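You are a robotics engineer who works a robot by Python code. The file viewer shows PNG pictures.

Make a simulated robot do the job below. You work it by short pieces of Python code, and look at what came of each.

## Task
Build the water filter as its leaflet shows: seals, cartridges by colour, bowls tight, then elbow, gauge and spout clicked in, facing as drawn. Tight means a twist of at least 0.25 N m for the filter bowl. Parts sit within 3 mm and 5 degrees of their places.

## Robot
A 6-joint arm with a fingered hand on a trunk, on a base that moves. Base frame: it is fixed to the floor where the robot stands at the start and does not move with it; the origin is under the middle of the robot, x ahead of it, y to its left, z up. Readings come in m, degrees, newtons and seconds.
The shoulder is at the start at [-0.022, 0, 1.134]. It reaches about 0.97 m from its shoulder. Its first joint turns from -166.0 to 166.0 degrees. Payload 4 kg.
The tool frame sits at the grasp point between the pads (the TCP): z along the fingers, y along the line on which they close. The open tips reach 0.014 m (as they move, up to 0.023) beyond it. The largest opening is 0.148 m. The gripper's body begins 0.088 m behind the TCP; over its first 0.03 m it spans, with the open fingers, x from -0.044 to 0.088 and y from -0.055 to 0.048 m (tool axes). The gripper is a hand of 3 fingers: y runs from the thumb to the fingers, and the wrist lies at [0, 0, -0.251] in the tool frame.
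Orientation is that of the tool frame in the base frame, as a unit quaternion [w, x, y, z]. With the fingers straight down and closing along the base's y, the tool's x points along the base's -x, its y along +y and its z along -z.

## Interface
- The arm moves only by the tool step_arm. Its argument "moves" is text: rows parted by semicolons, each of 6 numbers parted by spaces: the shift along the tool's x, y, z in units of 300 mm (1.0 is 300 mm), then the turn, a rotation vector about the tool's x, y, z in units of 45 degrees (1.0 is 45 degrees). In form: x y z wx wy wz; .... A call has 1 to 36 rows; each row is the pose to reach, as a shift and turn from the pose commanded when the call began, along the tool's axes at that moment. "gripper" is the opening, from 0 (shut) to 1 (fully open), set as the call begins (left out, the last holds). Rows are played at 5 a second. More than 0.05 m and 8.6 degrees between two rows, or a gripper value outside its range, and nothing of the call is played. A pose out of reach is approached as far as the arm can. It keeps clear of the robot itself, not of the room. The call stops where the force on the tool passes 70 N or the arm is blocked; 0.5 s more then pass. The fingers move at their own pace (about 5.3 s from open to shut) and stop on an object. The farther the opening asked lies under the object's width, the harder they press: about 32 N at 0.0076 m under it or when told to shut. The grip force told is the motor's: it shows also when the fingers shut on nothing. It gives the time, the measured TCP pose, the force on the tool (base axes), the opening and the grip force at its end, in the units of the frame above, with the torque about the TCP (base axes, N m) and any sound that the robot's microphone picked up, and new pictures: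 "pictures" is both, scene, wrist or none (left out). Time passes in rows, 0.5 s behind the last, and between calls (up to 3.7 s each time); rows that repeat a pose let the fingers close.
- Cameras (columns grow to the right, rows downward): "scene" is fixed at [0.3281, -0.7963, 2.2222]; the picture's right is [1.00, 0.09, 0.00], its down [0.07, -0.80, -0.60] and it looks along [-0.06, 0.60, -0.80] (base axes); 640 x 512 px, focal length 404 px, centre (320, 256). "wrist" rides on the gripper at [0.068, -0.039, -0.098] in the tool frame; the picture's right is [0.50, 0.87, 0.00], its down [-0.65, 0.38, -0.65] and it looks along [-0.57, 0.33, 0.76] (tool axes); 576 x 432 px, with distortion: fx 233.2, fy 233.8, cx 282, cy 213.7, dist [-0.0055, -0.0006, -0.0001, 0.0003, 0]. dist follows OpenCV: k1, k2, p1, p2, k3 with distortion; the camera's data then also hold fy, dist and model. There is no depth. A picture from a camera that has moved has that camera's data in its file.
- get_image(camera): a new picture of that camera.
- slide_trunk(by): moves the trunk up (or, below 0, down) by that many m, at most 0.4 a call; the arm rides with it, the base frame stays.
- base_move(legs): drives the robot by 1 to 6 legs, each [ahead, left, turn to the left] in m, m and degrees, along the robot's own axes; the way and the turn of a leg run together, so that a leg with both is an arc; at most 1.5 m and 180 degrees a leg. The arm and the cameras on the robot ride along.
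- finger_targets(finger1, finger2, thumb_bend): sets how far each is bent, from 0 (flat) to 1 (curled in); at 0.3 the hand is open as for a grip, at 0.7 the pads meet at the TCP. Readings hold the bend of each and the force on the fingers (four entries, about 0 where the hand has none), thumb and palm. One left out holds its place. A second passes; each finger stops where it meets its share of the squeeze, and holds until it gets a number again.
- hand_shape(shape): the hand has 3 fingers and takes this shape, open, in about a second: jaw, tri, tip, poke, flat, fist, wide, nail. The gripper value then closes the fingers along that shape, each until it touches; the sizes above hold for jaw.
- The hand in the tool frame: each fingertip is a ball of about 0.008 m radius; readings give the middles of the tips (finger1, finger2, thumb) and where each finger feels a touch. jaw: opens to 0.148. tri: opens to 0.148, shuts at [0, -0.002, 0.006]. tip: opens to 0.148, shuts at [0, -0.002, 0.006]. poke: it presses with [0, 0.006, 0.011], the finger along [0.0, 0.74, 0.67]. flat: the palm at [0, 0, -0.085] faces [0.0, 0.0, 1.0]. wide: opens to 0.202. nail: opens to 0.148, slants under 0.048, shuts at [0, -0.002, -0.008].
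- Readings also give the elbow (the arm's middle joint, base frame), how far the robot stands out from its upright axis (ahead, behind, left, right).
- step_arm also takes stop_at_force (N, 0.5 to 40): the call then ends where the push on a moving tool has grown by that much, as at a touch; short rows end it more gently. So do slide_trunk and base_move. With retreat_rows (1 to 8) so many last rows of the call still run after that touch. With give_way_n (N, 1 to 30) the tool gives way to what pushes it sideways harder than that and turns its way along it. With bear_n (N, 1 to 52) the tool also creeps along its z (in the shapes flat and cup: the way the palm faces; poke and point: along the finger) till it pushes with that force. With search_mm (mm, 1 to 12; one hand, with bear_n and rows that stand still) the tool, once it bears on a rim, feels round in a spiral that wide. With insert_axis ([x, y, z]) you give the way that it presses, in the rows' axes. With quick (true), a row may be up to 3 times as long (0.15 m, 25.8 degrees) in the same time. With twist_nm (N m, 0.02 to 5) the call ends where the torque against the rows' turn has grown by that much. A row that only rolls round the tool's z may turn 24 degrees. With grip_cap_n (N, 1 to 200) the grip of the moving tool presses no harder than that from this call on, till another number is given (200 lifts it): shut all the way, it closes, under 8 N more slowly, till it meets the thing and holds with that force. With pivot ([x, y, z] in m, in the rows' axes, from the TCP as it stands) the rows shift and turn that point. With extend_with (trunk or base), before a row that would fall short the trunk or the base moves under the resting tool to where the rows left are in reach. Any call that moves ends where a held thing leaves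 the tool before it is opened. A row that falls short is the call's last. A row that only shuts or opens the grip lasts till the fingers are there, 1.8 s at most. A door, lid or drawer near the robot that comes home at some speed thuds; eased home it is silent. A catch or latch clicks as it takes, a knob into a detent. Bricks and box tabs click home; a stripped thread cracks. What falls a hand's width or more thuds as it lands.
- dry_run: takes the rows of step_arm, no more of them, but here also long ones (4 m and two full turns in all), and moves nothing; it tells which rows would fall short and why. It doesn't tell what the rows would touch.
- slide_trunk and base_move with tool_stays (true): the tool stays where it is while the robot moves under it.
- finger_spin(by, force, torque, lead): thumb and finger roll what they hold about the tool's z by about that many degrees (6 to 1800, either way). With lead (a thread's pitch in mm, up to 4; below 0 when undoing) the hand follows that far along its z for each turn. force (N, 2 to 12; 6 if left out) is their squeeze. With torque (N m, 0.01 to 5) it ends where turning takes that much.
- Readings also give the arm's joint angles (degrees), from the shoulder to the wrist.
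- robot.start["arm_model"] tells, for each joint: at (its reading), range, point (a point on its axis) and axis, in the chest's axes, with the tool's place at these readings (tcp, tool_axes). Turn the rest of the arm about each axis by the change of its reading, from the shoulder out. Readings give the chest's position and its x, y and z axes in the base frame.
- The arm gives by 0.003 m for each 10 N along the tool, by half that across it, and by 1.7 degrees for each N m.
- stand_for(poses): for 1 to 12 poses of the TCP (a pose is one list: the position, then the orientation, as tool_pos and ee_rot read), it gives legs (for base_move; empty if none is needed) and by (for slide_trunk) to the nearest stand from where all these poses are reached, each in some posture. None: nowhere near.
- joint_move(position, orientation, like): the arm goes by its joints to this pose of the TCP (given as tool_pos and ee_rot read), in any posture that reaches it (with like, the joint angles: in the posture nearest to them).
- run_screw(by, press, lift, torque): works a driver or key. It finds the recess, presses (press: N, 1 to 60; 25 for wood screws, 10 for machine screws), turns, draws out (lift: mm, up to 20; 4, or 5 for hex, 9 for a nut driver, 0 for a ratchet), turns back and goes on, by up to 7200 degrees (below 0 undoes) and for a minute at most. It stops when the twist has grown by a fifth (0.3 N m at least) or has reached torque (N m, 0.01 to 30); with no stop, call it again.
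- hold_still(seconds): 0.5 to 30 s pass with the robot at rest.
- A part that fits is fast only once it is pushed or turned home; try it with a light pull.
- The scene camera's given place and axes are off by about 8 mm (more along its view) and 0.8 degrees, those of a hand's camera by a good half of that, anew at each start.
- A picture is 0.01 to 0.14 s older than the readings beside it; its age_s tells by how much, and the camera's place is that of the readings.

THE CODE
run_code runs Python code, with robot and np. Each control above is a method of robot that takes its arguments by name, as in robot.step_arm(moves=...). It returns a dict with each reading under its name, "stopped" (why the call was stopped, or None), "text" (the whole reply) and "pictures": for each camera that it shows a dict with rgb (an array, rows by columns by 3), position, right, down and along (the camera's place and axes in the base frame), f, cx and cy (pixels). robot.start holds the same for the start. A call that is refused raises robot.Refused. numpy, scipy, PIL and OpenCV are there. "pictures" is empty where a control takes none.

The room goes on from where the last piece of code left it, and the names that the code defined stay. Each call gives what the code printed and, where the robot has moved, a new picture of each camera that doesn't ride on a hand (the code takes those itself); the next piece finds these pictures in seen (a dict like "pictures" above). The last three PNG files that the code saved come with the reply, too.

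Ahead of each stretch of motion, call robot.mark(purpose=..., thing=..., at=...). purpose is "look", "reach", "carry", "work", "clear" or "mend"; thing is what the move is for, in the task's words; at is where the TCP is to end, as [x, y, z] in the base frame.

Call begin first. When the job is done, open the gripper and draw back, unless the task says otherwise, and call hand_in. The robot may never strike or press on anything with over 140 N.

Request:
begin()

```text
The code runs in /workdir/runs/start0.
t: 0.0
tool_pos: [0.2027, -0.3702, 1.0855]
ee_rot: [0.0, 0.0, 1.0, 0.0]
wrist_force: [-0.7, -0.4, -0.3]
moment: [-0.03, -0.06, -0.03]
grip_width: 0.1477
gripper_force: 0.0
shape: jaw
bend: [0.3, 0.3, 0.3]
finger forces: [0.1, 0.0, 0.0, 0.0, 0.0, 0.1]
fingertips: [[0.0713, 0.0414, 0.0055], [-0.0715, 0.0402, 0.0057], [0.0, -0.0819, 0.006]]
joint angles: [61.8, 9.4, 0.0, 109.5, 7.4, 57.9, -155.6]
elbow: [0.0715, -0.089, 1.4893]
trunk travel left (down, up): [-0.282, 0.035]
robot x, y, heading: [-0.0004, -0.0006, 0.2]
stands out: [0.286, 0.272, 0.361, 0.46]
chest position: [-0.0519, 0.0007, 1.1364]
chest axes: [[0.9923, 0.0, -0.1239], [0.0, 1.0, 0.0], [0.1239, 0.0, 0.9923]]
at 0 s; pictures: scene
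```

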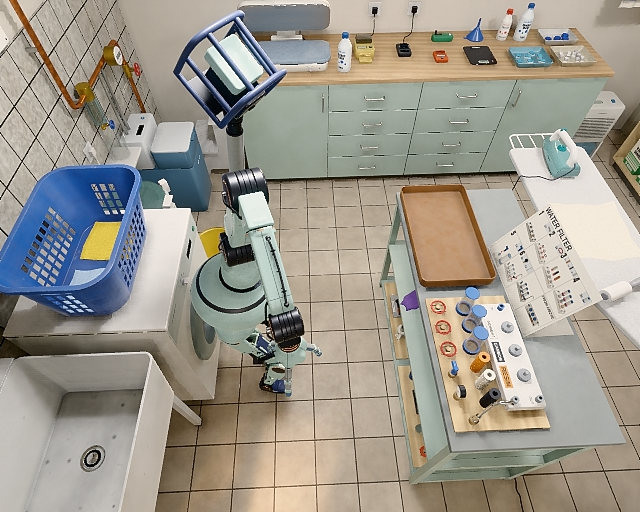

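```python
from PIL import Image
import cv2, json
s=robot.start
for k,v in s.items():
    if k not in('pictures',): print(k, v)
p=s['pictures']
for c in p:
    print(c,{k:v for k,v in p[c].items() if k!='rgb'})
sc=p['scene']['rgb']
Image.fromarray(sc[170:470,390:640]).resize((1250,1500),Image.LANCZOS).save('a.png')
r=robot.get_image(camera='wrist')
print(r.keys())
Image.fromarray(r['pictures']['wrist']['rgb']).save('w.png')
print({k:v for k,v in r['pictures']['wrist'].items() if k!='rgb'})
```

```text
stopped None
text t: 0.0
tool_pos: [0.2027, -0.3702, 1.0855]
ee_rot: [0.0, 0.0, 1.0, 0.0]
wrist_force: [-0.7, -0.4, -0.3]
moment: [-0.03, -0.06, -0.03]
grip_width: 0.1477
gripper_force: 0.0
shape: jaw
bend: [0.3, 0.3, 0.3]
finger forces: [0.1, 0.0, 0.0, 0.0, 0.0, 0.1]
fingertips: [[0.0713, 0.0414, 0.0055], [-0.0715, 0.0402, 0.0057], [0.0, -0.0819, 0.006]]
joint angles: [61.8, 9.4, 0.0, 109.5, 7.4, 57.9, -155.6]
elbow: [0.0715, -0.089, 1.4893]
trunk travel left (down, up): [-0.282, 0.035]
robot x, y, heading: [-0.0004, -0.0006, 0.2]
stands out: [0.286, 0.272, 0.361, 0.46]
chest position: [-0.0519, 0.0007, 1.1364]
chest axes: [[0.9923, 0.0, -0.1239], [0.0, 1.0, 0.0], [0.1239, 0.0, 0.9923]]
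t 0.0
tool_pos [0.2027, -0.3702, 1.0855]
ee_rot [0.0, 0.0, 1.0, 0.0]
wrist_force [-0.7, -0.4, -0.3]
moment [-0.03, -0.06, -0.03]
grip_width 0.1477
gripper_force 0.0
shape jaw
bend [0.3, 0.3, 0.3]
finger forces [0.1, 0.0, 0.0, 0.0, 0.0, 0.1]
fingertips [[0.0713, 0.0414, 0.0055], [-0.0715, 0.0402, 0.0057], [0.0, -0.0819, 0.006]]
joint angles [61.8, 9.4, 0.0, 109.5, 7.4, 57.9, -155.6]
elbow [0.0715, -0.089, 1.4893]
trunk travel left (down, up) [-0.282, 0.035]
robot x, y, heading [-0.0004, -0.0006, 0.2]
stands out [0.286, 0.272, 0.361, 0.46]
chest position [-0.0519, 0.0007, 1.1364]
chest axes [[0.9923, 0.0, -0.1239], [0.0, 1.0, 0.0], [0.1239, 0.0, 0.9923]]
arm_model {'at': [61.78, 9.38, 0.0, 109.53, 7.43, 57.92, -155.56], 'range': [[-164.0, 164.0], [-84.0, 118.0], [0.0, 0.0], [2.0, 147.0], [-164.0, 164.0], [-115.0, 115.0], [-172.0, 172.0]], 'point': [[0.03, 0.0, -0.1675], [0.03, 0.0, 0.0], [0.0387, -0.0161, 0.1108], [0.0766, -0.0868, 0.3632], [0.1311, -0.1883, 0.343], [0.2283, -0.3696, 0.2294], [0.237, -0.3696, 0.16]], 'axis': [[0.0, 0.0, -1.0], [0.8811, 0.4729, 0.0], [0.0, 0.0, 0.0], [0.8811, 0.4729, 0.0], [0.414, -0.7713, -0.4834], [0.9033, 0.4139, 0.1131], [0.1243, 0.0, -0.9922]], 'slides': [False, False, False, False, False, False, False], 'tcp': [0.2595, -0.3696, -0.0193], 'tool_axes': [[-0.9922, -0.0002, -0.1243], [-0.0002, 1.0, 0.0], [0.1243, 0.0, -0.9922]]}
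scene {'position': array([ 0.3281, -0.7963,  2.2222]), 'right': array([0.9958, 0.092 , 0.    ]), 'down': array([ 0.0736, -0.7963, -0.6004]), 'along': array([-0.0552,  0.5978, -0.7997]), 'f': 403.9, 'cx': 320.0, 'cy': 256.0, 'age_s': 0.113}
wrist {'position': array([ 0.135 , -0.4073,  1.1822]), 'right': array([-0.4995,  0.8663,  0.0014]), 'down': array([0.6556, 0.377 , 0.6543]), 'along': array([ 0.5663,  0.3276, -0.7563]), 'f': 233.2, 'cx': 282.0, 'cy': 213.7, 'fy': 233.8, 'dist': array([-0.0055, -0.0006, -0.0001,  0.0003,  0.    ]), 'model': 'radial', 'age_s': 0.111}
dict_keys(['stopped', 'text', 'taken', 'pictures'])
{'position': array([ 0.135 , -0.4073,  1.1822]), 'right': array([-0.4995,  0.8663,  0.0014]), 'down': array([0.6556, 0.377 , 0.6543]), 'along': array([ 0.5663,  0.3276, -0.7563]), 'f': 233.2, 'cx': 282.0, 'cy': 213.7, 'fy': 233.8, 'dist': array([-0.0055, -0.0006, -0.0001,  0.0003,  0.    ]), 'model': 'radial', 'age_s': 0.111}
at 0 s; pictures: a.png, w.png
```

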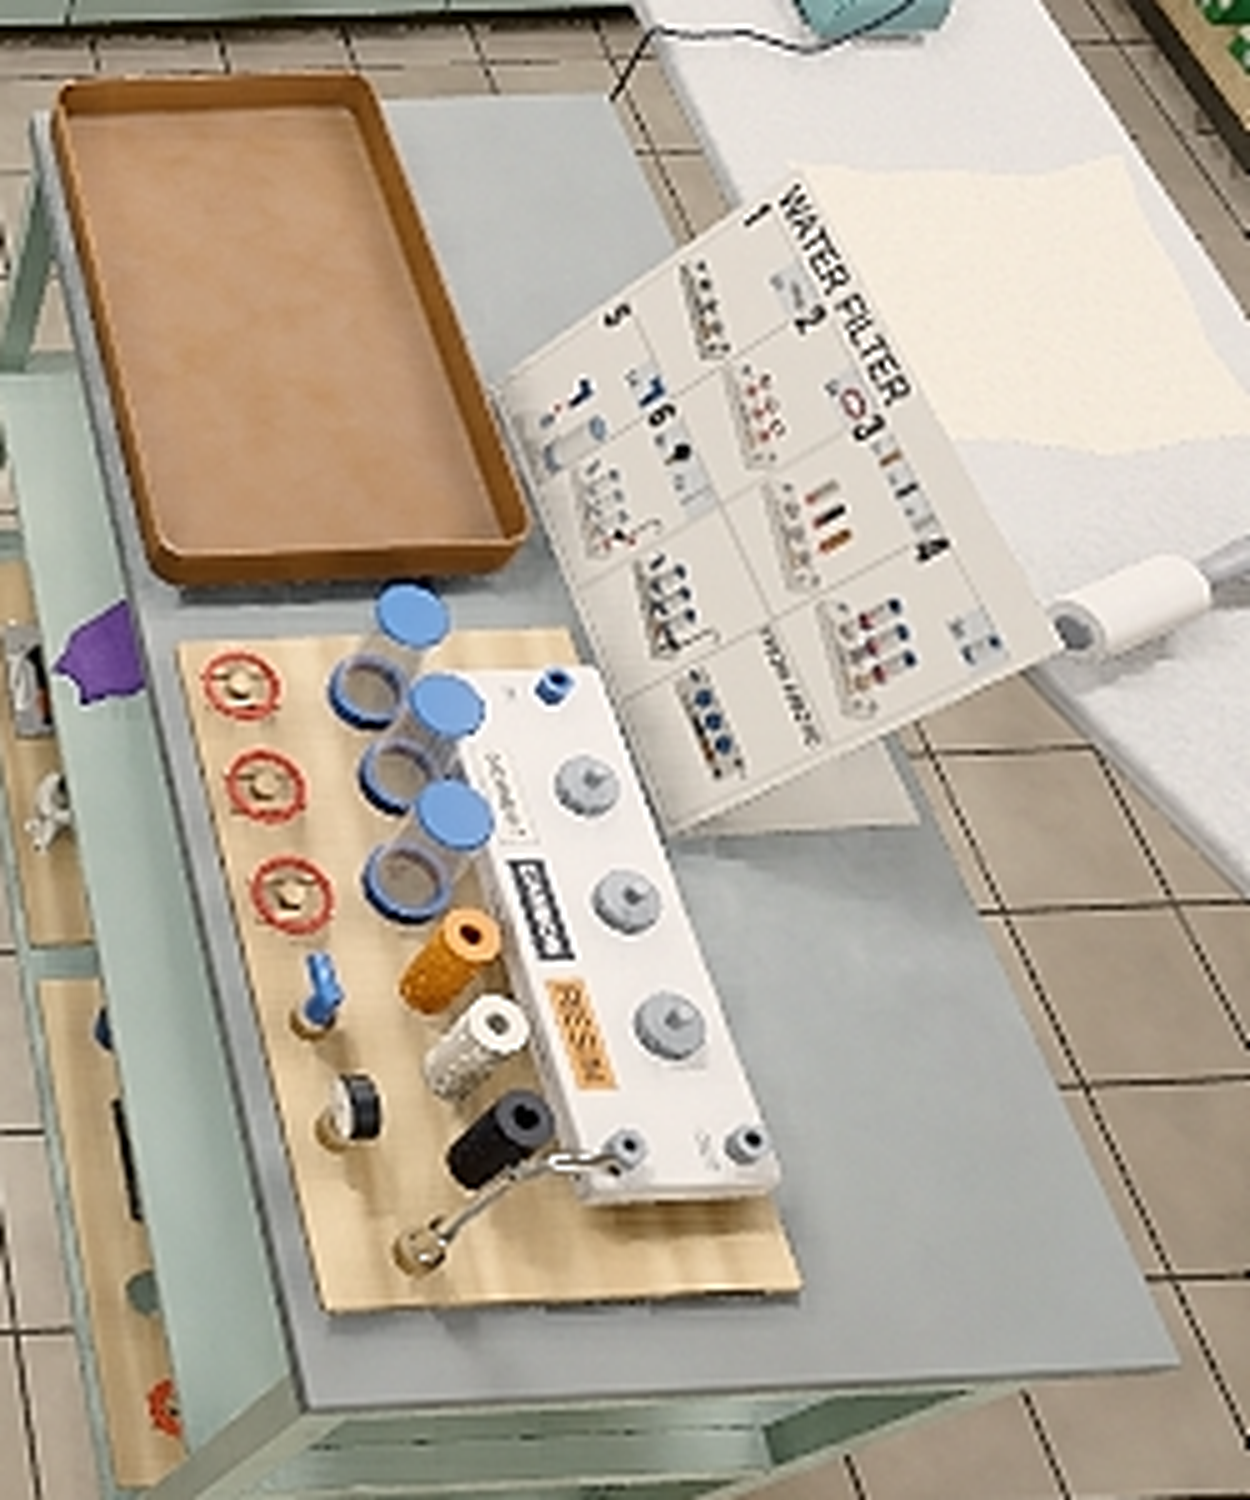

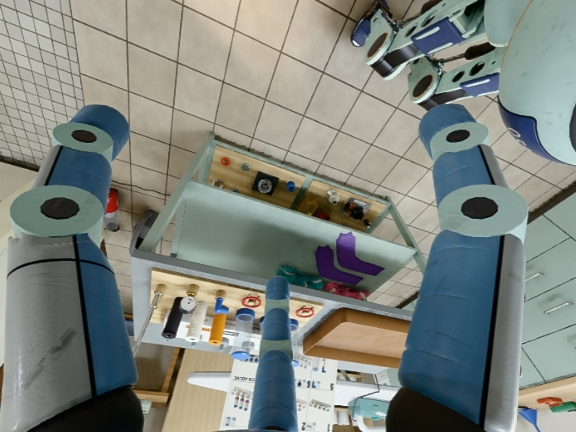

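```python
from scipy.spatial.transform import Rotation as Rot
def ray(cam,u,v):
    f=cam['f']; fy=cam.get('fy',f)
    if 'dist' in cam:
        K=np.array([[f,0,cam['cx']],[0,fy,cam['cy']],[0,0,1.]])
        x,y=cv2.undistortPoints(np.array([[[u,v]]],float),K,np.array(cam['dist'],float))[0,0]
    else: x,y=(u-cam['cx'])/f,(v-cam['cy'])/fy
    d=np.array(cam['right'])*x+np.array(cam['down'])*y+np.array(cam['along'])
    return np.array(cam['position'],float),d/np.linalg.norm(d)
def proj(cam,P):
    P=np.atleast_2d(np.array(P,float))-np.array(cam['position'])
    x=P@cam['right'];y=P@cam['down'];z=P@cam['along']
    x=x/z;y=y/z
    if 'dist' in cam:
        k1,k2,p1,p2,k3=cam['dist'];r2=x*x+y*y
        c=1+k1*r2+k2*r2**2+k3*r2**3
        x,y=x*c+2*p1*x*y+p2*(r2+2*x*x),y*c+p1*(r2+2*y*y)+2*p2*x*y
    return np.squeeze(np.c_[cam['cx']+cam['f']*x,cam['cy']+cam.get('fy',cam['f'])*y])
def atz(cam,u,v,z):
    o,d=ray(cam,u,v);return o+d*(z-o[2])/d[2]
def tri(obs):
    A=np.zeros((3,3));b=np.zeros(3);rs=[]
    for cam,u,v in obs:
        o,d=ray(cam,u,v);M=np.eye(3)-np.outer(d,d);A+=M;b+=M@o;rs.append((o,M))
    P=np.linalg.solve(A,b)
    return P,[round(float(np.linalg.norm(M@(P-o))),4) for o,M in rs]
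def crop(rgb,x0,y0,x1,y1,k,name,grid=0,rot=False):
    im=cv2.resize(np.ascontiguousarray(rgb[y0:y1,x0:x1]).astype(np.uint8),None,fx=k,fy=k,interpolation=cv2.INTER_CUBIC)
    if grid:
        for x in range((x0+grid-1)//grid*grid,x1,grid):
            X=int((x-x0+.5)*k);cv2.line(im,(X,0),(X,8),(255,0,0),1);cv2.putText(im,str(x),(X-12,20),0,.4,(255,0,0),1)
            for y in range((y0+grid-1)//grid*grid,y1,grid):
                cv2.circle(im,(X,int((y-y0+.5)*k)),1,(0,255,0),-1)
        for y in range((y0+grid-1)//grid*grid,y1,grid):
            Y=int((y-y0+.5)*k);cv2.line(im,(0,Y),(8,Y),(255,0,0),1);cv2.putText(im,str(y),(10,Y+4),0,.4,(255,0,0),1)
    if rot: im=im[::-1,::-1]
    Image.fromarray(im).save(name)
def grab(c,n=6):
    ims=[robot.get_image(camera=c)['pictures'][c] for _ in range(n)]
    o=dict(ims[-1]);o['rgb']=np.mean([i['rgb'] for i in ims],0).round().astype(np.uint8)
    if n>1: o['noise']=float(np.std(ims[0]['rgb'].astype(float)-ims[1]['rgb']))
    return o
np.set_printoptions(precision=4,suppress=True,linewidth=150)
S0=grab('scene',8);W0=grab('wrist',8)
print(S0['noise'],W0['noise'])
crop(S0['rgb'],415,275,565,440,8,'a.png',10)
crop(W0['rgb'],120,255,350,432,6,'b.png',10)
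crop(S0['rgb'],480,195,610,345,8,'c.png')
print(robot.get_image(camera='scene')['text'])
```

```text
1.0796186723271854 4.580994661619673
taken
at 0 s; pictures: a.png, b.png, c.png
```

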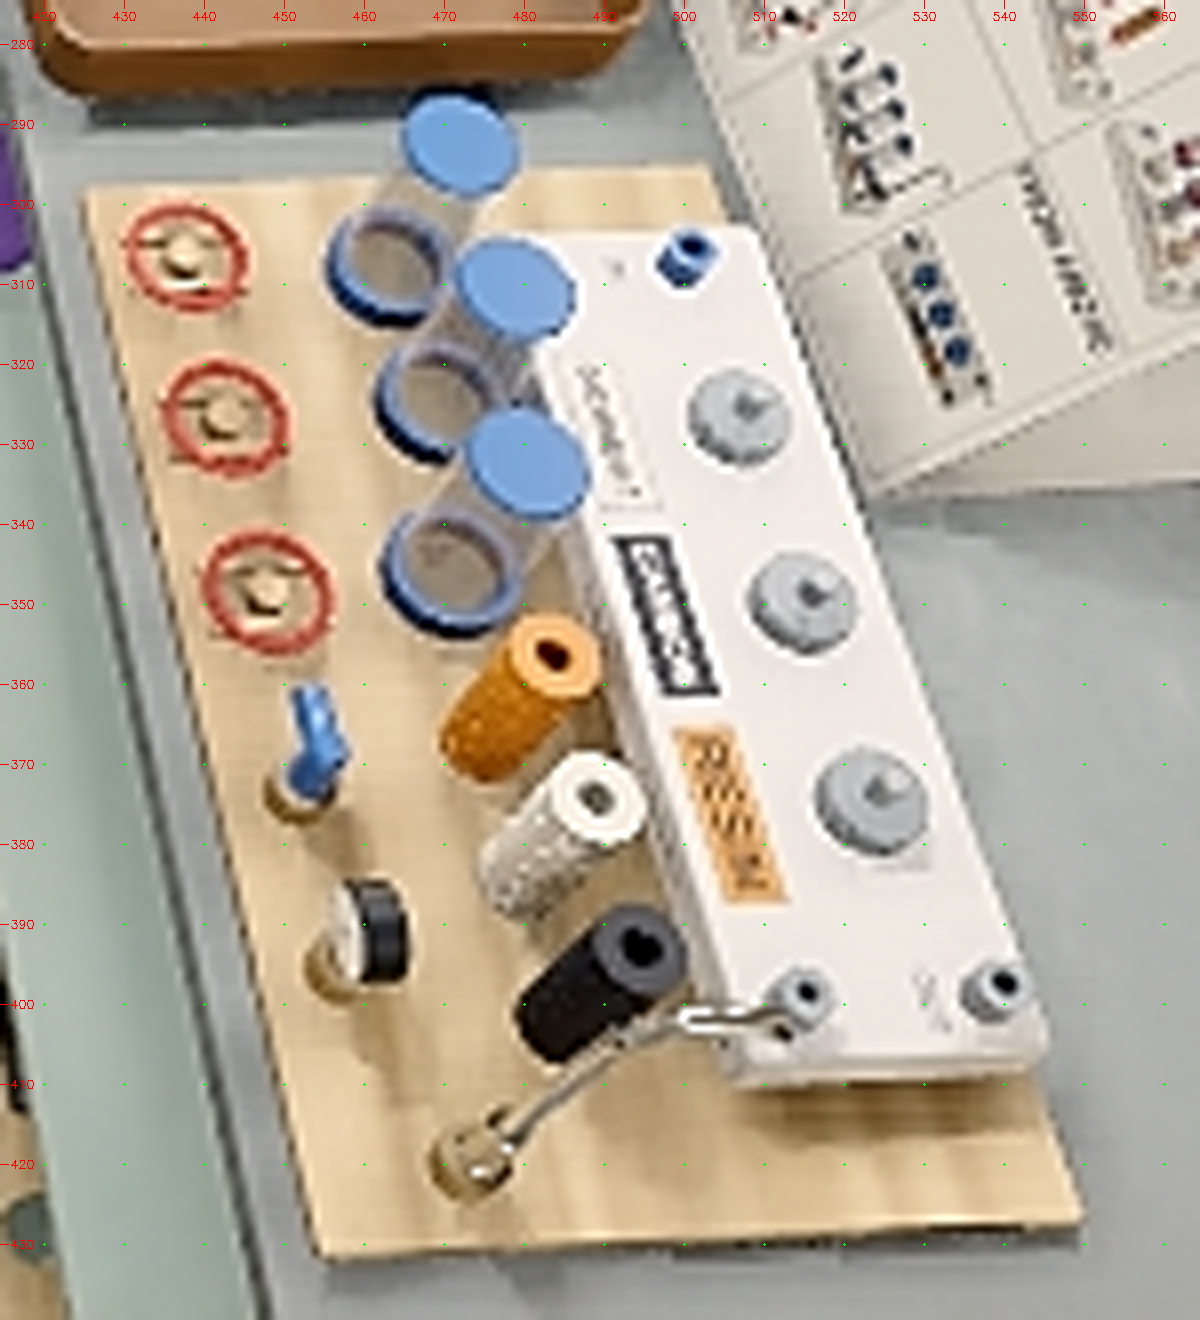

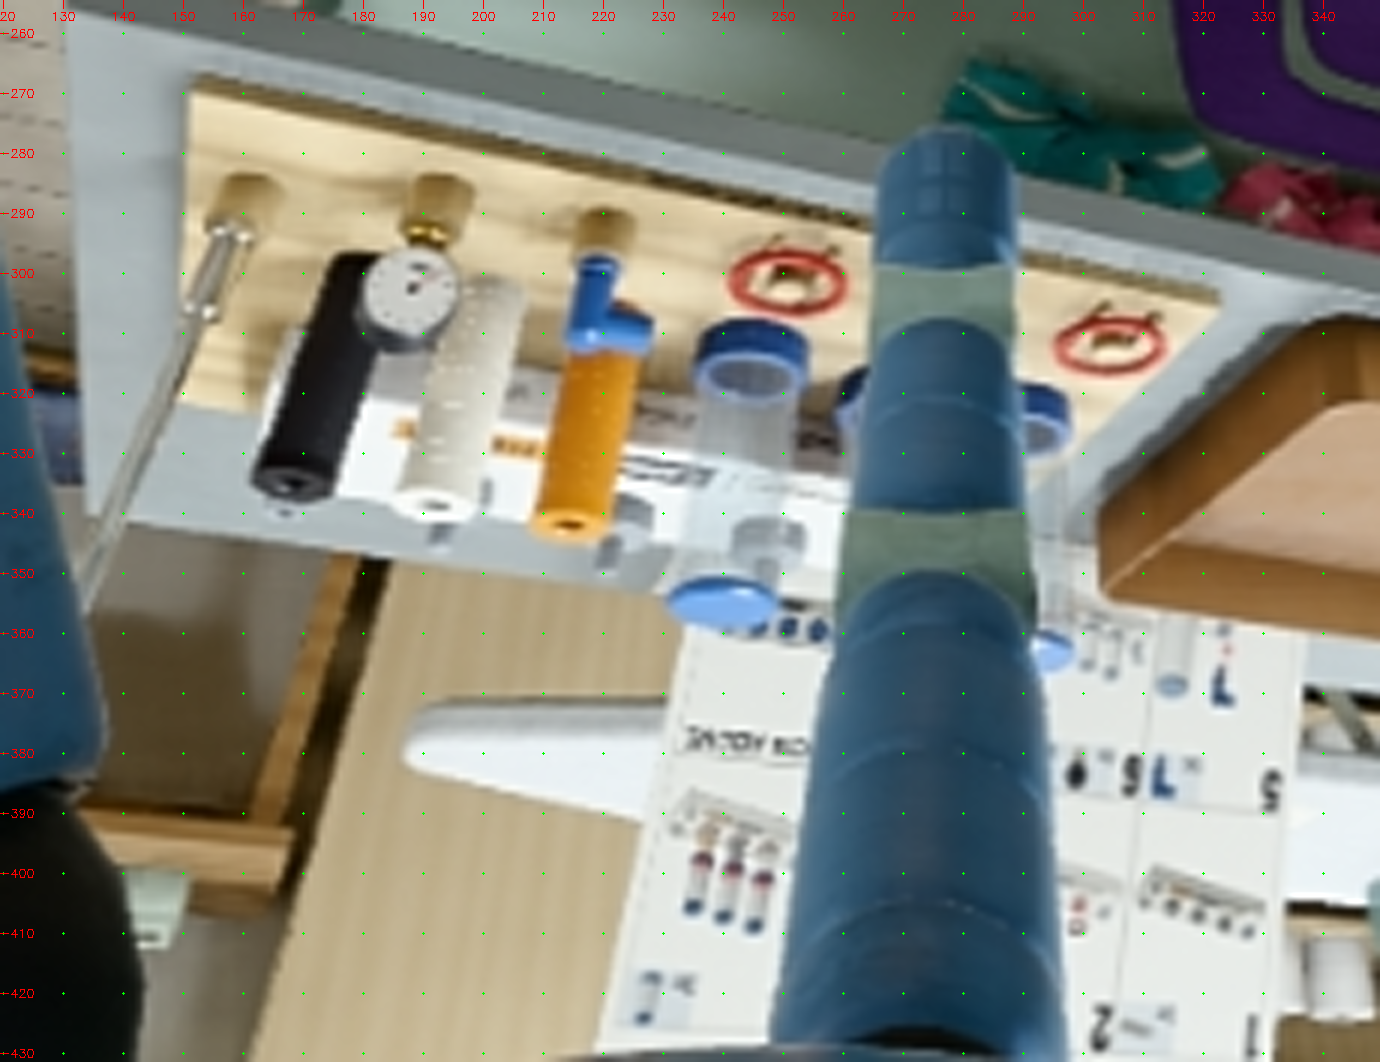

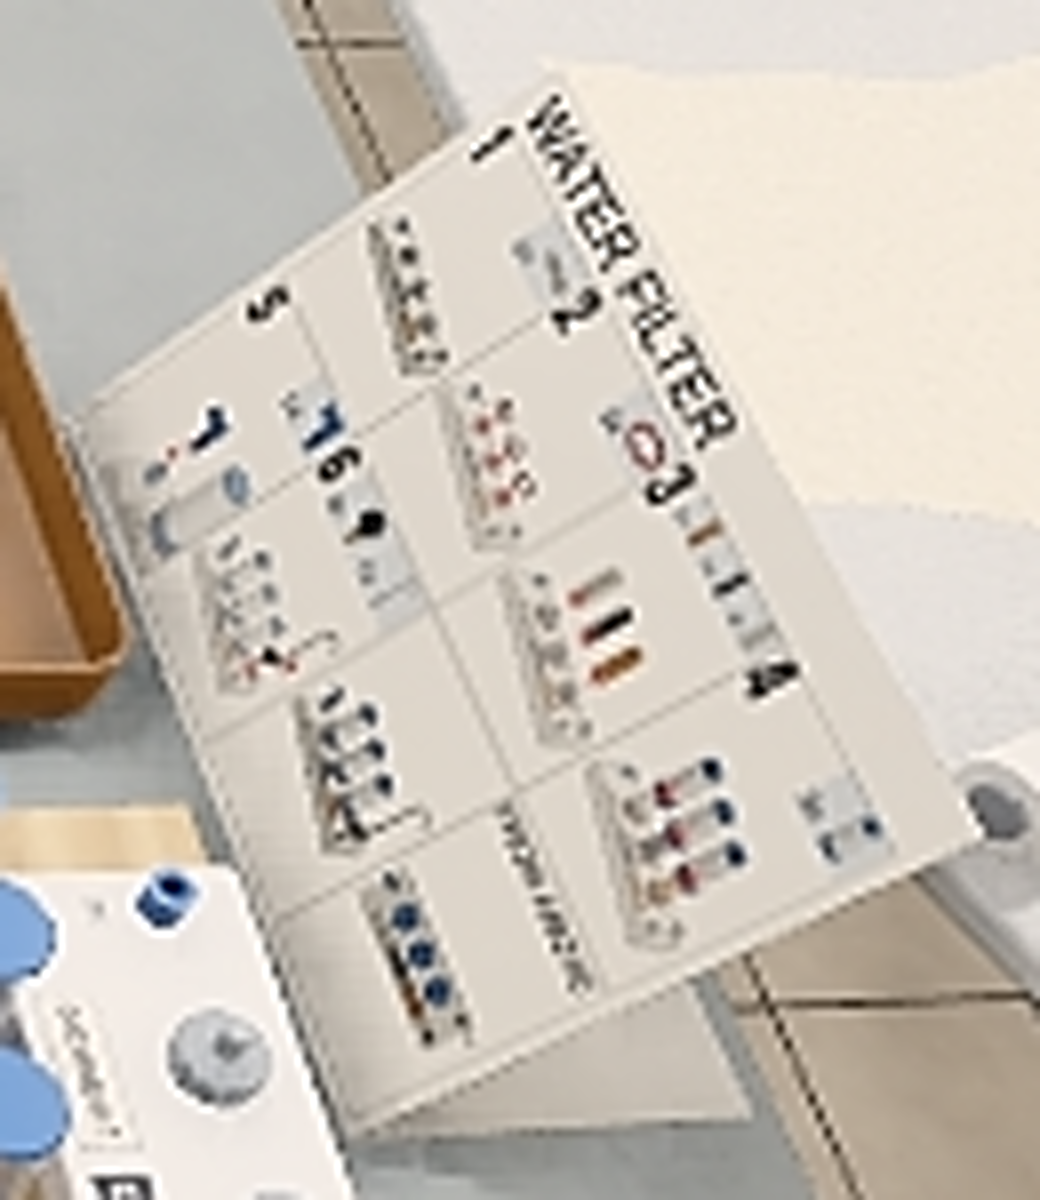

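```python
pairs={'orange':((483.6,356.4),(214.5,341.8)),'white':((489.1,374.1),(192,338.8)),'black':((494.6,392.8),(168,335.2)),'bowl3':((480.5,332.3),(239.8,355.2)),'ring3':((447.9,348.6),(250.7,301.5)),'ring1':((437.9,306.6),(304.5,312)),'cR':((454.5,431.4),(151.2,269.5)),'cL':((424.8,297.9),(322.8,305))}
for k,(a,b) in pairs.items(): print(k,*tri([(S0,*a),(W0,*b)]))
print(tri([(S0,524.2,373.2),(W0,192.7,344.8)]))
print(tri([(S0,515.8,348.4),(W0,220.5,349)]))
print('leaf TR',tri([(S0,602,298),(W0,217,436)]))
import inspect
print([m for m in dir(robot) if not m.startswith('_')])
```

```text
orange [ 0.8266 -0.2136  0.9297] [0.0115, 0.0115]
white [ 0.834  -0.2744  0.9312] [0.0113, 0.0113]
black [ 0.8404 -0.3358  0.9323] [0.0118, 0.0118]
bowl3 [ 0.8217 -0.1361  0.952 ] [0.0117, 0.0117]
ring3 [ 0.7379 -0.1532  0.8363] [0.0127, 0.0127]
ring1 [0.7204 0.026  0.83  ] [0.0119, 0.0119]
cR [ 0.7281 -0.4375  0.8329] [0.0115, 0.0115]
cL [0.6763 0.0694 0.8154] [0.0131, 0.0131]
(array([ 0.9645, -0.2458,  0.8996]), [0.0099, 0.0099])
(array([ 0.9552, -0.157 ,  0.8988]), [0.0096, 0.0096])
leaf TR (array([ 1.1824, -0.046 ,  1.0844]), [0.0123, 0.0123])
['Refused', 'start']
at 0 s; pictures: none, as the robot has not moved
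```

```python
crop(S0['rgb'],160,150,340,410,5,'a.png',20)
crop(W0['rgb'],330,0,576,180,5,'b.png',20)
for nm,(u,v,z) in {'foot':(275,387,0.0),'benchFR':(451,451,0.815),'benchFL':(397,193,0.815),'benchfootFR':(412,484,0),'neck1':(507.5,325.5,0.875),'neck2':(515.3,349,0.875),'neck3':(523.6,374,0.875),'in':(501,305.2,0.88),'g':(515.4,398.4,0.88),'out':(540,397.4,0.88),'leafBR':(523.5,336.5,0.815),'leafBL':(488,247,0.815),'leafTL':(549,203,1.09),'leafTR':(602,298,1.09),'elbowstand':(452,373.5,0.84),'gaugestand':(457,395,0.84),'spoutstand':(474,419,0.84)}.items(): print(nm,atz(S0,u,v,z))
q=[0,0,1,0]
P=[[0.72,0.03,0.83],[0.94,-0.07,1.12],[1.02,-0.33,1.1],[0.76,-0.40,0.9],[0.94,0.02,1.1]]
print(robot.stand_for(poses=[p+q for p in P]))
```

```text
foot [ 0.0102 -0.0605  0.    ]
benchFR [ 0.7198 -0.4822  0.815 ]
benchFL [0.5736 0.6777 0.815 ]
benchfootFR [ 0.7441 -0.466   0.    ]
neck1 [ 0.9543 -0.0451  0.875 ]
neck2 [ 0.9648 -0.1371  0.875 ]
neck3 [ 0.9751 -0.2277  0.875 ]
in [0.9432 0.0372 0.88  ]
g [ 0.9286 -0.3165  0.88  ]
out [ 1.0099 -0.3057  0.88  ]
leafBR [ 1.034  -0.0533  0.815 ]
leafBL [0.9676 0.3738 0.815 ]
leafTL [1.1129 0.3886 1.09  ]
leafTR [ 1.1787 -0.0356  1.09  ]
elbowstand [ 0.7418 -0.2342  0.84  ]
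gaugestand [ 0.751  -0.3088  0.84  ]
spoutstand [ 0.7979 -0.3831  0.84  ]
{'stopped': None, 'text': 'legs: [[0.375, -0.225, 0.0], [0.0, 0.0, 90.0]]\nby: 0.0', 'legs': [[0.375, -0.225, 0.0], [0.0, 0.0, 90.0]], 'by': 0.0, 'pictures': {}}
at 0 s; pictures: scene, a.png, b.png
```

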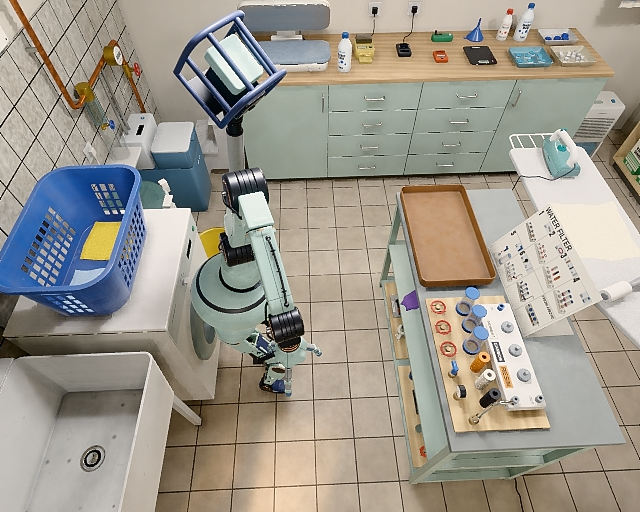

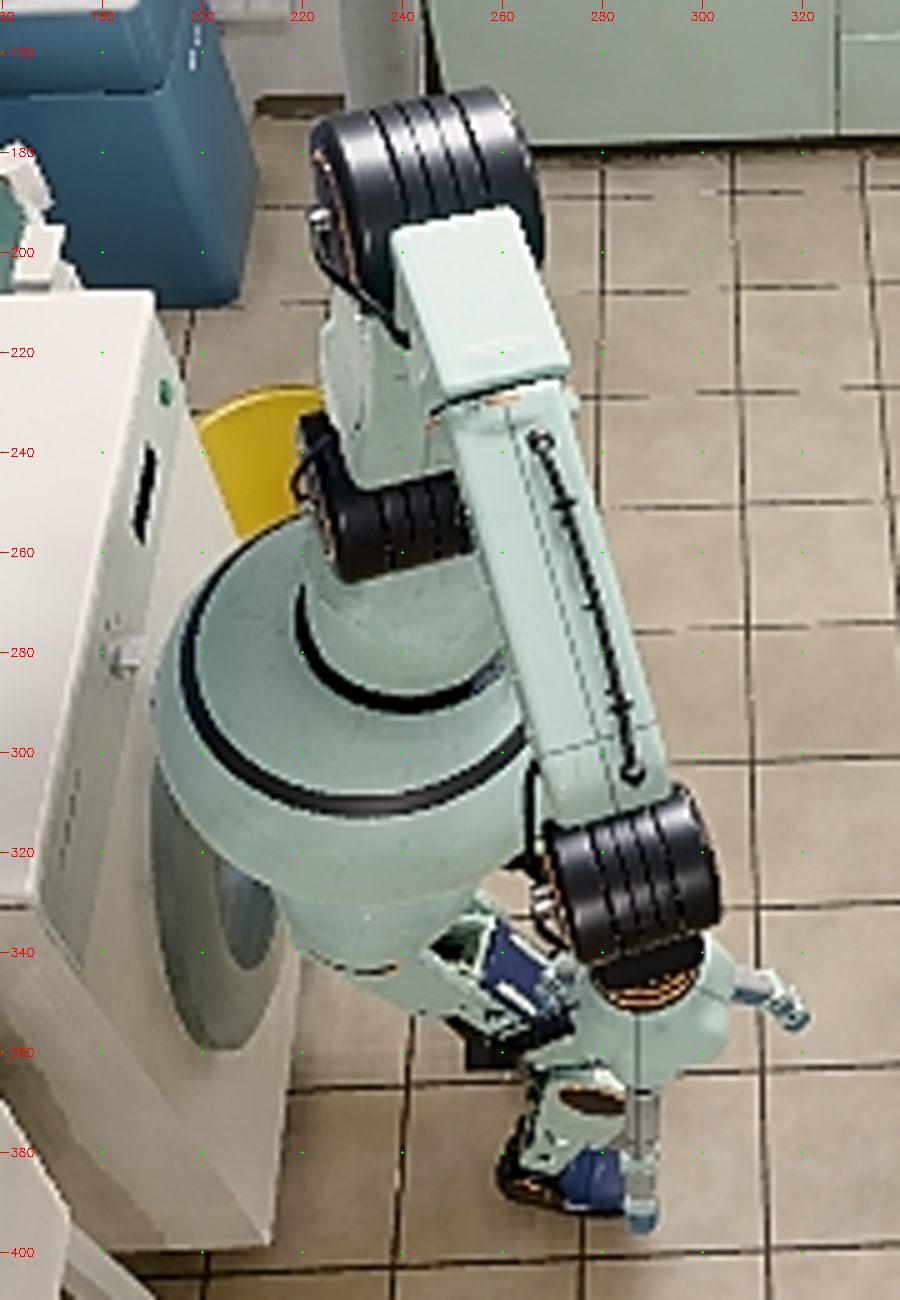

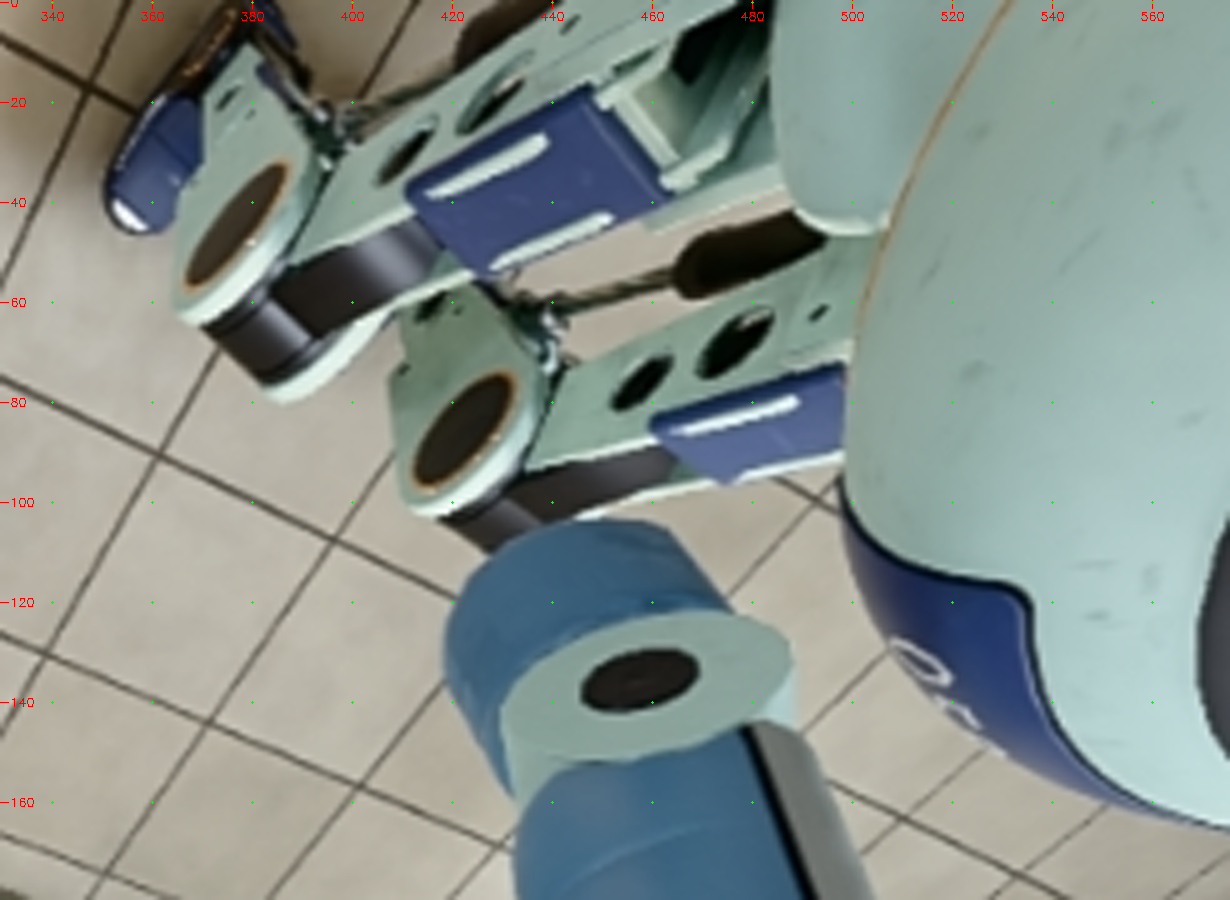

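```python
from scipy.optimize import least_squares
AM=s['arm_model']
def fk_chest(q):
    R=np.array(AM['tool_axes']).T.copy();p=np.array(AM['tcp']).copy()
    for i in range(6,-1,-1):
        a=np.array(AM['axis'][i]);n=np.linalg.norm(a)
        if n<.5: continue
        M=Rot.from_rotvec(a/n*np.radians(q[i]-AM['at'][i])).as_matrix();c=np.array(AM['point'][i])
        p=c+M@(p-c);R=M@R
    return p,R
def chest(r): return np.array(r['chest position']),np.array(r['chest axes']).T
def fk(q,ch):
    p,R=fk_chest(q);return ch[0]+ch[1]@p,ch[1]@R
def ik(p,R,q0,ch):
    idx=[0,1,3,4,5,6]
    def f(x):
        q=np.zeros(7);q[idx]=x;a,B=fk(q,ch)
        return np.r_[a-p,0.3*Rot.from_matrix(B@R.T).as_rotvec()]
    o=least_squares(f,np.array(q0,float)[idx]);q=np.zeros(7);q[idx]=o.x
    return q,float(np.linalg.norm(o.fun))
def Q2R(q): return Rot.from_quat([q[1],q[2],q[3],q[0]]).as_matrix()
def R2Q(R):
    q=Rot.from_matrix(R).as_quat();return [float(q[3]),float(q[0]),float(q[1]),float(q[2])]
def Rz(a): return Rot.from_euler('z',a,degrees=True).as_matrix()
RD=np.diag([-1.,1,-1])
def down(yaw): return Rz(yaw)@RD
ch0=chest(s);print(fk(s['joint angles'],ch0))
for uv in [(385,78),(366,62),(430,108),(510,120),(540,150)]:
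    o,d=ray(W0,*uv)
    print(uv,[o+d*(y-o[1])/d[1] for y in(-0.12,-0.05,0,0.05,0.1)])
def ch_at(x,y,h): return np.array([x,y,0])+Rz(h)@ch0[0],Rz(h)@ch0[1]
for st in [(0.40,-0.2,7),(0.38,-0.18,7)]:
    ch=ch_at(*st);print(st)
    for p in [[0.72,0.03,0.83],[0.74,-0.15,0.83],[0.95,-0.05,0.86],[0.95,-0.05,1.12],[0.975,-0.23,1.12],[1.01,-0.31,0.9],[1.01,-0.31,1.1],[0.79,-0.39,0.9],[0.94,0.03,0.9]]:
        print(p,*ik(np.array(p),down(0),[0,30,0,80,0,70,-180],ch))
```

```text
(array([ 0.2031, -0.3693,  1.0851]), array([[-1.    , -0.0008,  0.0002],
       [-0.0008,  1.    , -0.0007],
       [-0.0002, -0.0007, -1.    ]]))
(385, 78) [array([ 0.1138, -0.12  ,  0.5182]), array([ 0.1086, -0.05  ,  0.3565]), array([0.1049, 0.    , 0.2409]), array([0.1012, 0.05  , 0.1254]), array([0.0975, 0.1   , 0.0098])]
(366, 62) [array([ 0.1055, -0.12  ,  0.3231]), array([ 0.0983, -0.05  ,  0.1137]), array([ 0.0931,  0.    , -0.0358]), array([ 0.088 ,  0.05  , -0.1853]), array([ 0.0828,  0.1   , -0.3348])]
(430, 108) [array([ 0.1152, -0.12  ,  0.7553]), array([ 0.1103, -0.05  ,  0.6512]), array([0.1069, 0.    , 0.5769]), array([0.1034, 0.05  , 0.5026]), array([0.1   , 0.1   , 0.4283])]
(510, 120) [array([ 0.0821, -0.12  ,  0.8974]), array([ 0.0692, -0.05  ,  0.828 ]), array([ 0.06  , -0.    ,  0.7784]), array([0.0507, 0.05  , 0.7289]), array([0.0415, 0.1   , 0.6793])]
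(540, 150) [array([ 0.0939, -0.12  ,  0.9566]), array([ 0.0839, -0.05  ,  0.9016]), array([0.0767, 0.    , 0.8623]), array([0.0696, 0.05  , 0.823 ]), array([0.0624, 0.1   , 0.7838])]
(0.4, -0.2, 7)
[0.72, 0.03, 0.83] [-26.9284  33.3212   0.     121.9632 -10.1165  18.6375 -46.6434] 6.640368546302302e-07
[0.74, -0.15, 0.83] [ -1.1689  29.6126   0.     130.8705  -0.6833  12.4052 -81.1618] 2.4888315541572498e-09
[0.95, -0.05, 0.86] [ -7.9078  45.7366   0.      82.363   -1.3837  44.8619 -74.1629] 3.544666775110643e-10
[0.95, -0.05, 1.12] [ -8.3629  28.2185   0.      68.5822  -1.0617  76.1626 -74.4414] 6.679683356386587e-11
[0.975, -0.23, 1.12] [ 10.2635  29.3174   0.      66.7492   1.3002  76.9351 -93.4749] 1.0126792628035807e-11
[1.01, -0.31, 0.9] [  16.8753   49.3121    0.       67.3932    2.4733   56.5084 -101.1107] 8.681457442760419e-09
[1.01, -0.31, 1.1] [  17.55     38.7494    0.       53.5425    2.1699   80.9281 -100.7605] 1.882268041323466e-08
[0.79, -0.39, 0.9] [  31.8699   27.399     0.      114.676     7.0773   32.0709 -120.6679] 1.6605890528612658e-06
[0.94, 0.03, 0.9] [-15.6045  44.2424   0.      77.8246  -2.453   51.1048 -65.9612] 1.2269323393078427e-09
(0.38, -0.18, 7)
[0.72, 0.03, 0.83] [-23.1717  33.5487   0.     120.7565  -8.4671  19.3457 -51.9823] 9.164117970811602e-09
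[0.74, -0.15, 0.83] [  2.1858  30.6377   0.     127.6211   1.0649  14.6347 -86.1885] 5.4765513112502454e-11
[0.95, -0.05, 0.86] [ -5.5899  47.6072   0.      78.2121  -0.9429  47.1042 -76.8028] 2.4568564681457607e-10
[0.95, -0.05, 1.12] [ -5.904   30.9245   0.      63.8253  -0.7444  78.1746 -76.9835] 4.38162008380889e-11
[0.975, -0.23, 1.12] [ 12.109   33.4957   0.      59.4797   1.5136  80.0704 -95.2747] 1.4978870798965097e-10
[1.01, -0.31, 0.9] [  18.2966   53.4971    0.       58.8248    2.5519   60.9441 -102.3981] 1.1963583840629952e-07
[1.01, -0.31, 1.1] [  18.9993   44.8717    0.       42.136     2.3182   86.2649 -102.0103] 1.3084548257737832e-06
[0.79, -0.39, 0.9] [  33.0529   30.0971    0.      109.1629    6.774    34.9558 -121.4017] 8.462875856013456e-07
[0.94, 0.03, 0.9] [-13.1617  45.8102   0.      74.4149  -2.0267  52.8636 -68.7046] 4.772588863189951e-10
at 0 s; pictures: none, as the robot has not moved
```

```python
robot.mark(purpose='reach',thing='first seal',at=[0.72,0.03,0.84])
r=robot.base_move(legs=[[0.353,-0.202,7.0]])
print(r['text'])
LOG=[]
def snap(name,r,n=6):
    w=grab('wrist',n);w['r']={k:v for k,v in r.items() if k!='pictures'};w['name']=name;PIC[name]=w
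    R=Q2R(r['ee_rot']);p=np.array(r['tool_pos'])
    print(name,'cam in tool',R.T@(w['position']-p),R.T@w['along'])
    return w
PIC={}
W0['r']=s;PIC['w0']=W0
w=snap('w1',r)
crop(w['rgb'],0,0,576,432,2,'w.png',rot=True)
```

```text
t: 2.9
tool_pos: [0.6111, -0.5205, 1.0858]
ee_rot: [0.0, -0.062, 0.998, 0.0]
wrist_force: [0.0, 1.0, -0.3]
moment: [-0.01, 0.0, -0.06]
grip_width: 0.1477
gripper_force: 0.1
shape: jaw
bend: [0.3, 0.3, 0.3]
finger forces: [0.1, 0.1, 0.0, 0.0, 0.1, 0.0]
fingertips: [[0.0713, 0.0414, 0.0055], [-0.0715, 0.0402, 0.0057], [0.0, -0.0819, 0.006]]
joint angles: [61.8, 9.4, 0.0, 109.5, 7.4, 57.9, -155.6]
elbow: [0.4429, -0.2567, 1.4859]
trunk travel left (down, up): [-0.282, 0.035]
robot x, y, heading: [0.3666, -0.1782, 7.2]
stands out: [0.286, 0.272, 0.361, 0.461]
chest position: [0.3114, -0.1857, 1.1372]
chest axes: [[0.9845, 0.1235, -0.1243], [-0.1245, 0.9922, 0.0002], [0.1233, 0.0152, 0.9922]]
w1 cam in tool [ 0.0682 -0.0383 -0.0965] [-0.5662  0.3277  0.7562]
at 3 s; pictures: scene, w.png
```

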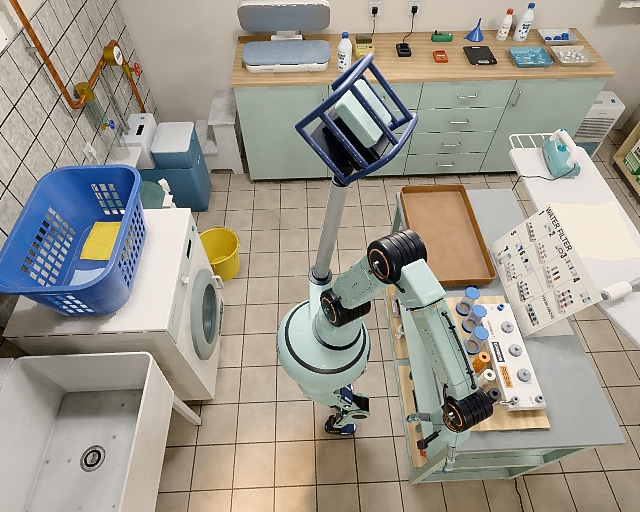

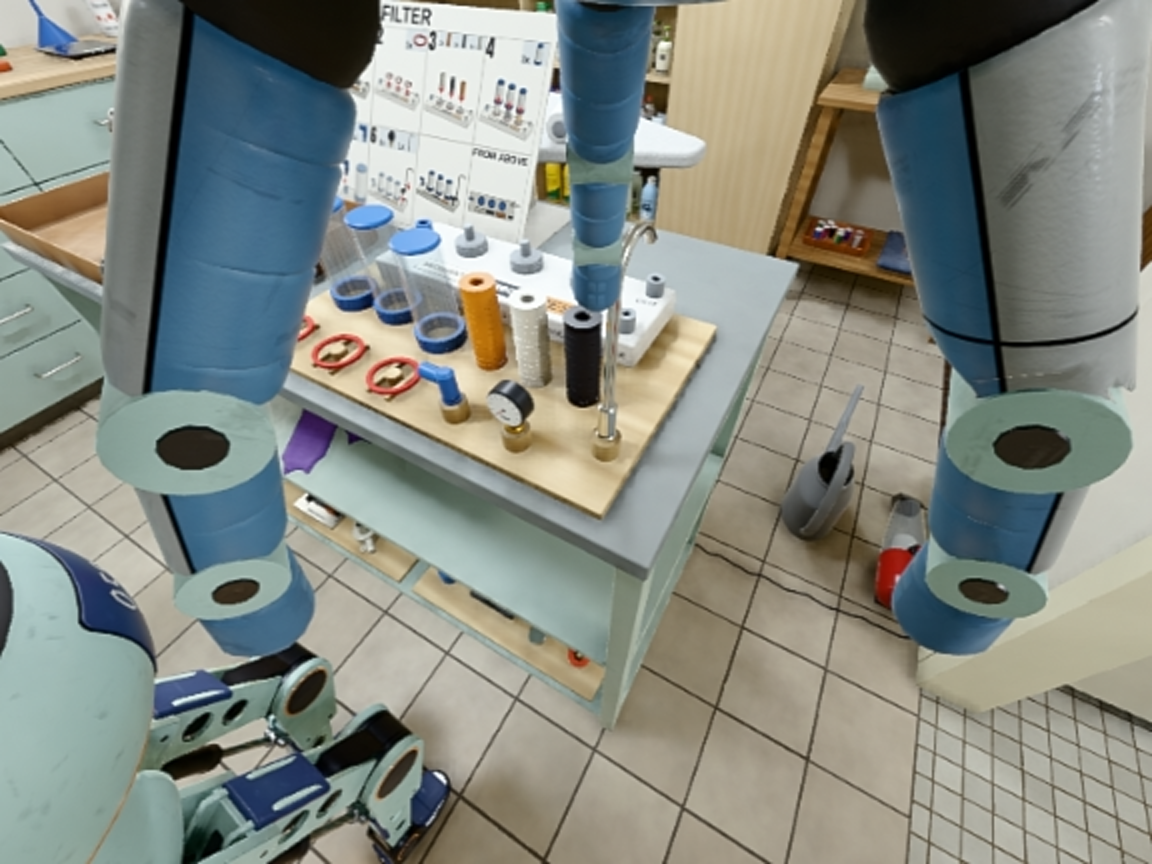

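```python
def flip(w):
    o=dict(w);o['rgb']=np.ascontiguousarray(w['rgb'][::-1,::-1]);o['right']=-np.array(w['right']);o['down']=-np.array(w['down'])
    o['cx']=575-w['cx'];o['cy']=431-w['cy'];d=np.array(w['dist'],float).copy();d[2:4]*=-1;o['dist']=d;return o
PIC={k:flip(v) for k,v in PIC.items()}
def snap(name,r,n=8):
    w=flip(grab('wrist',n));w['r']={k:v for k,v in r.items() if k!='pictures'};w['name']=name;PIC[name]=w
    R=Q2R(r['ee_rot']);p=np.array(r['tool_pos'])
    print(name,'cam in tool',R.T@(w['position']-p),R.T@w['along'],'fk-tcp',fk(r['joint angles'],chest(r))[0]-p)
    return w
crop(PIC['w1']['rgb'],140,95,370,265,6,'a.png',10)
crop(PIC['w1']['rgb'],165,0,285,125,9,'b.png')
print([robot.get_image(camera='wrist')['pictures']['wrist']['position'] for _ in range(3)])
```

```text
[array([ 0.5482, -0.5669,  1.1823]), array([ 0.5482, -0.5669,  1.1823]), array([ 0.5482, -0.5669,  1.1823])]
at 3 s; pictures: a.png, b.png
```

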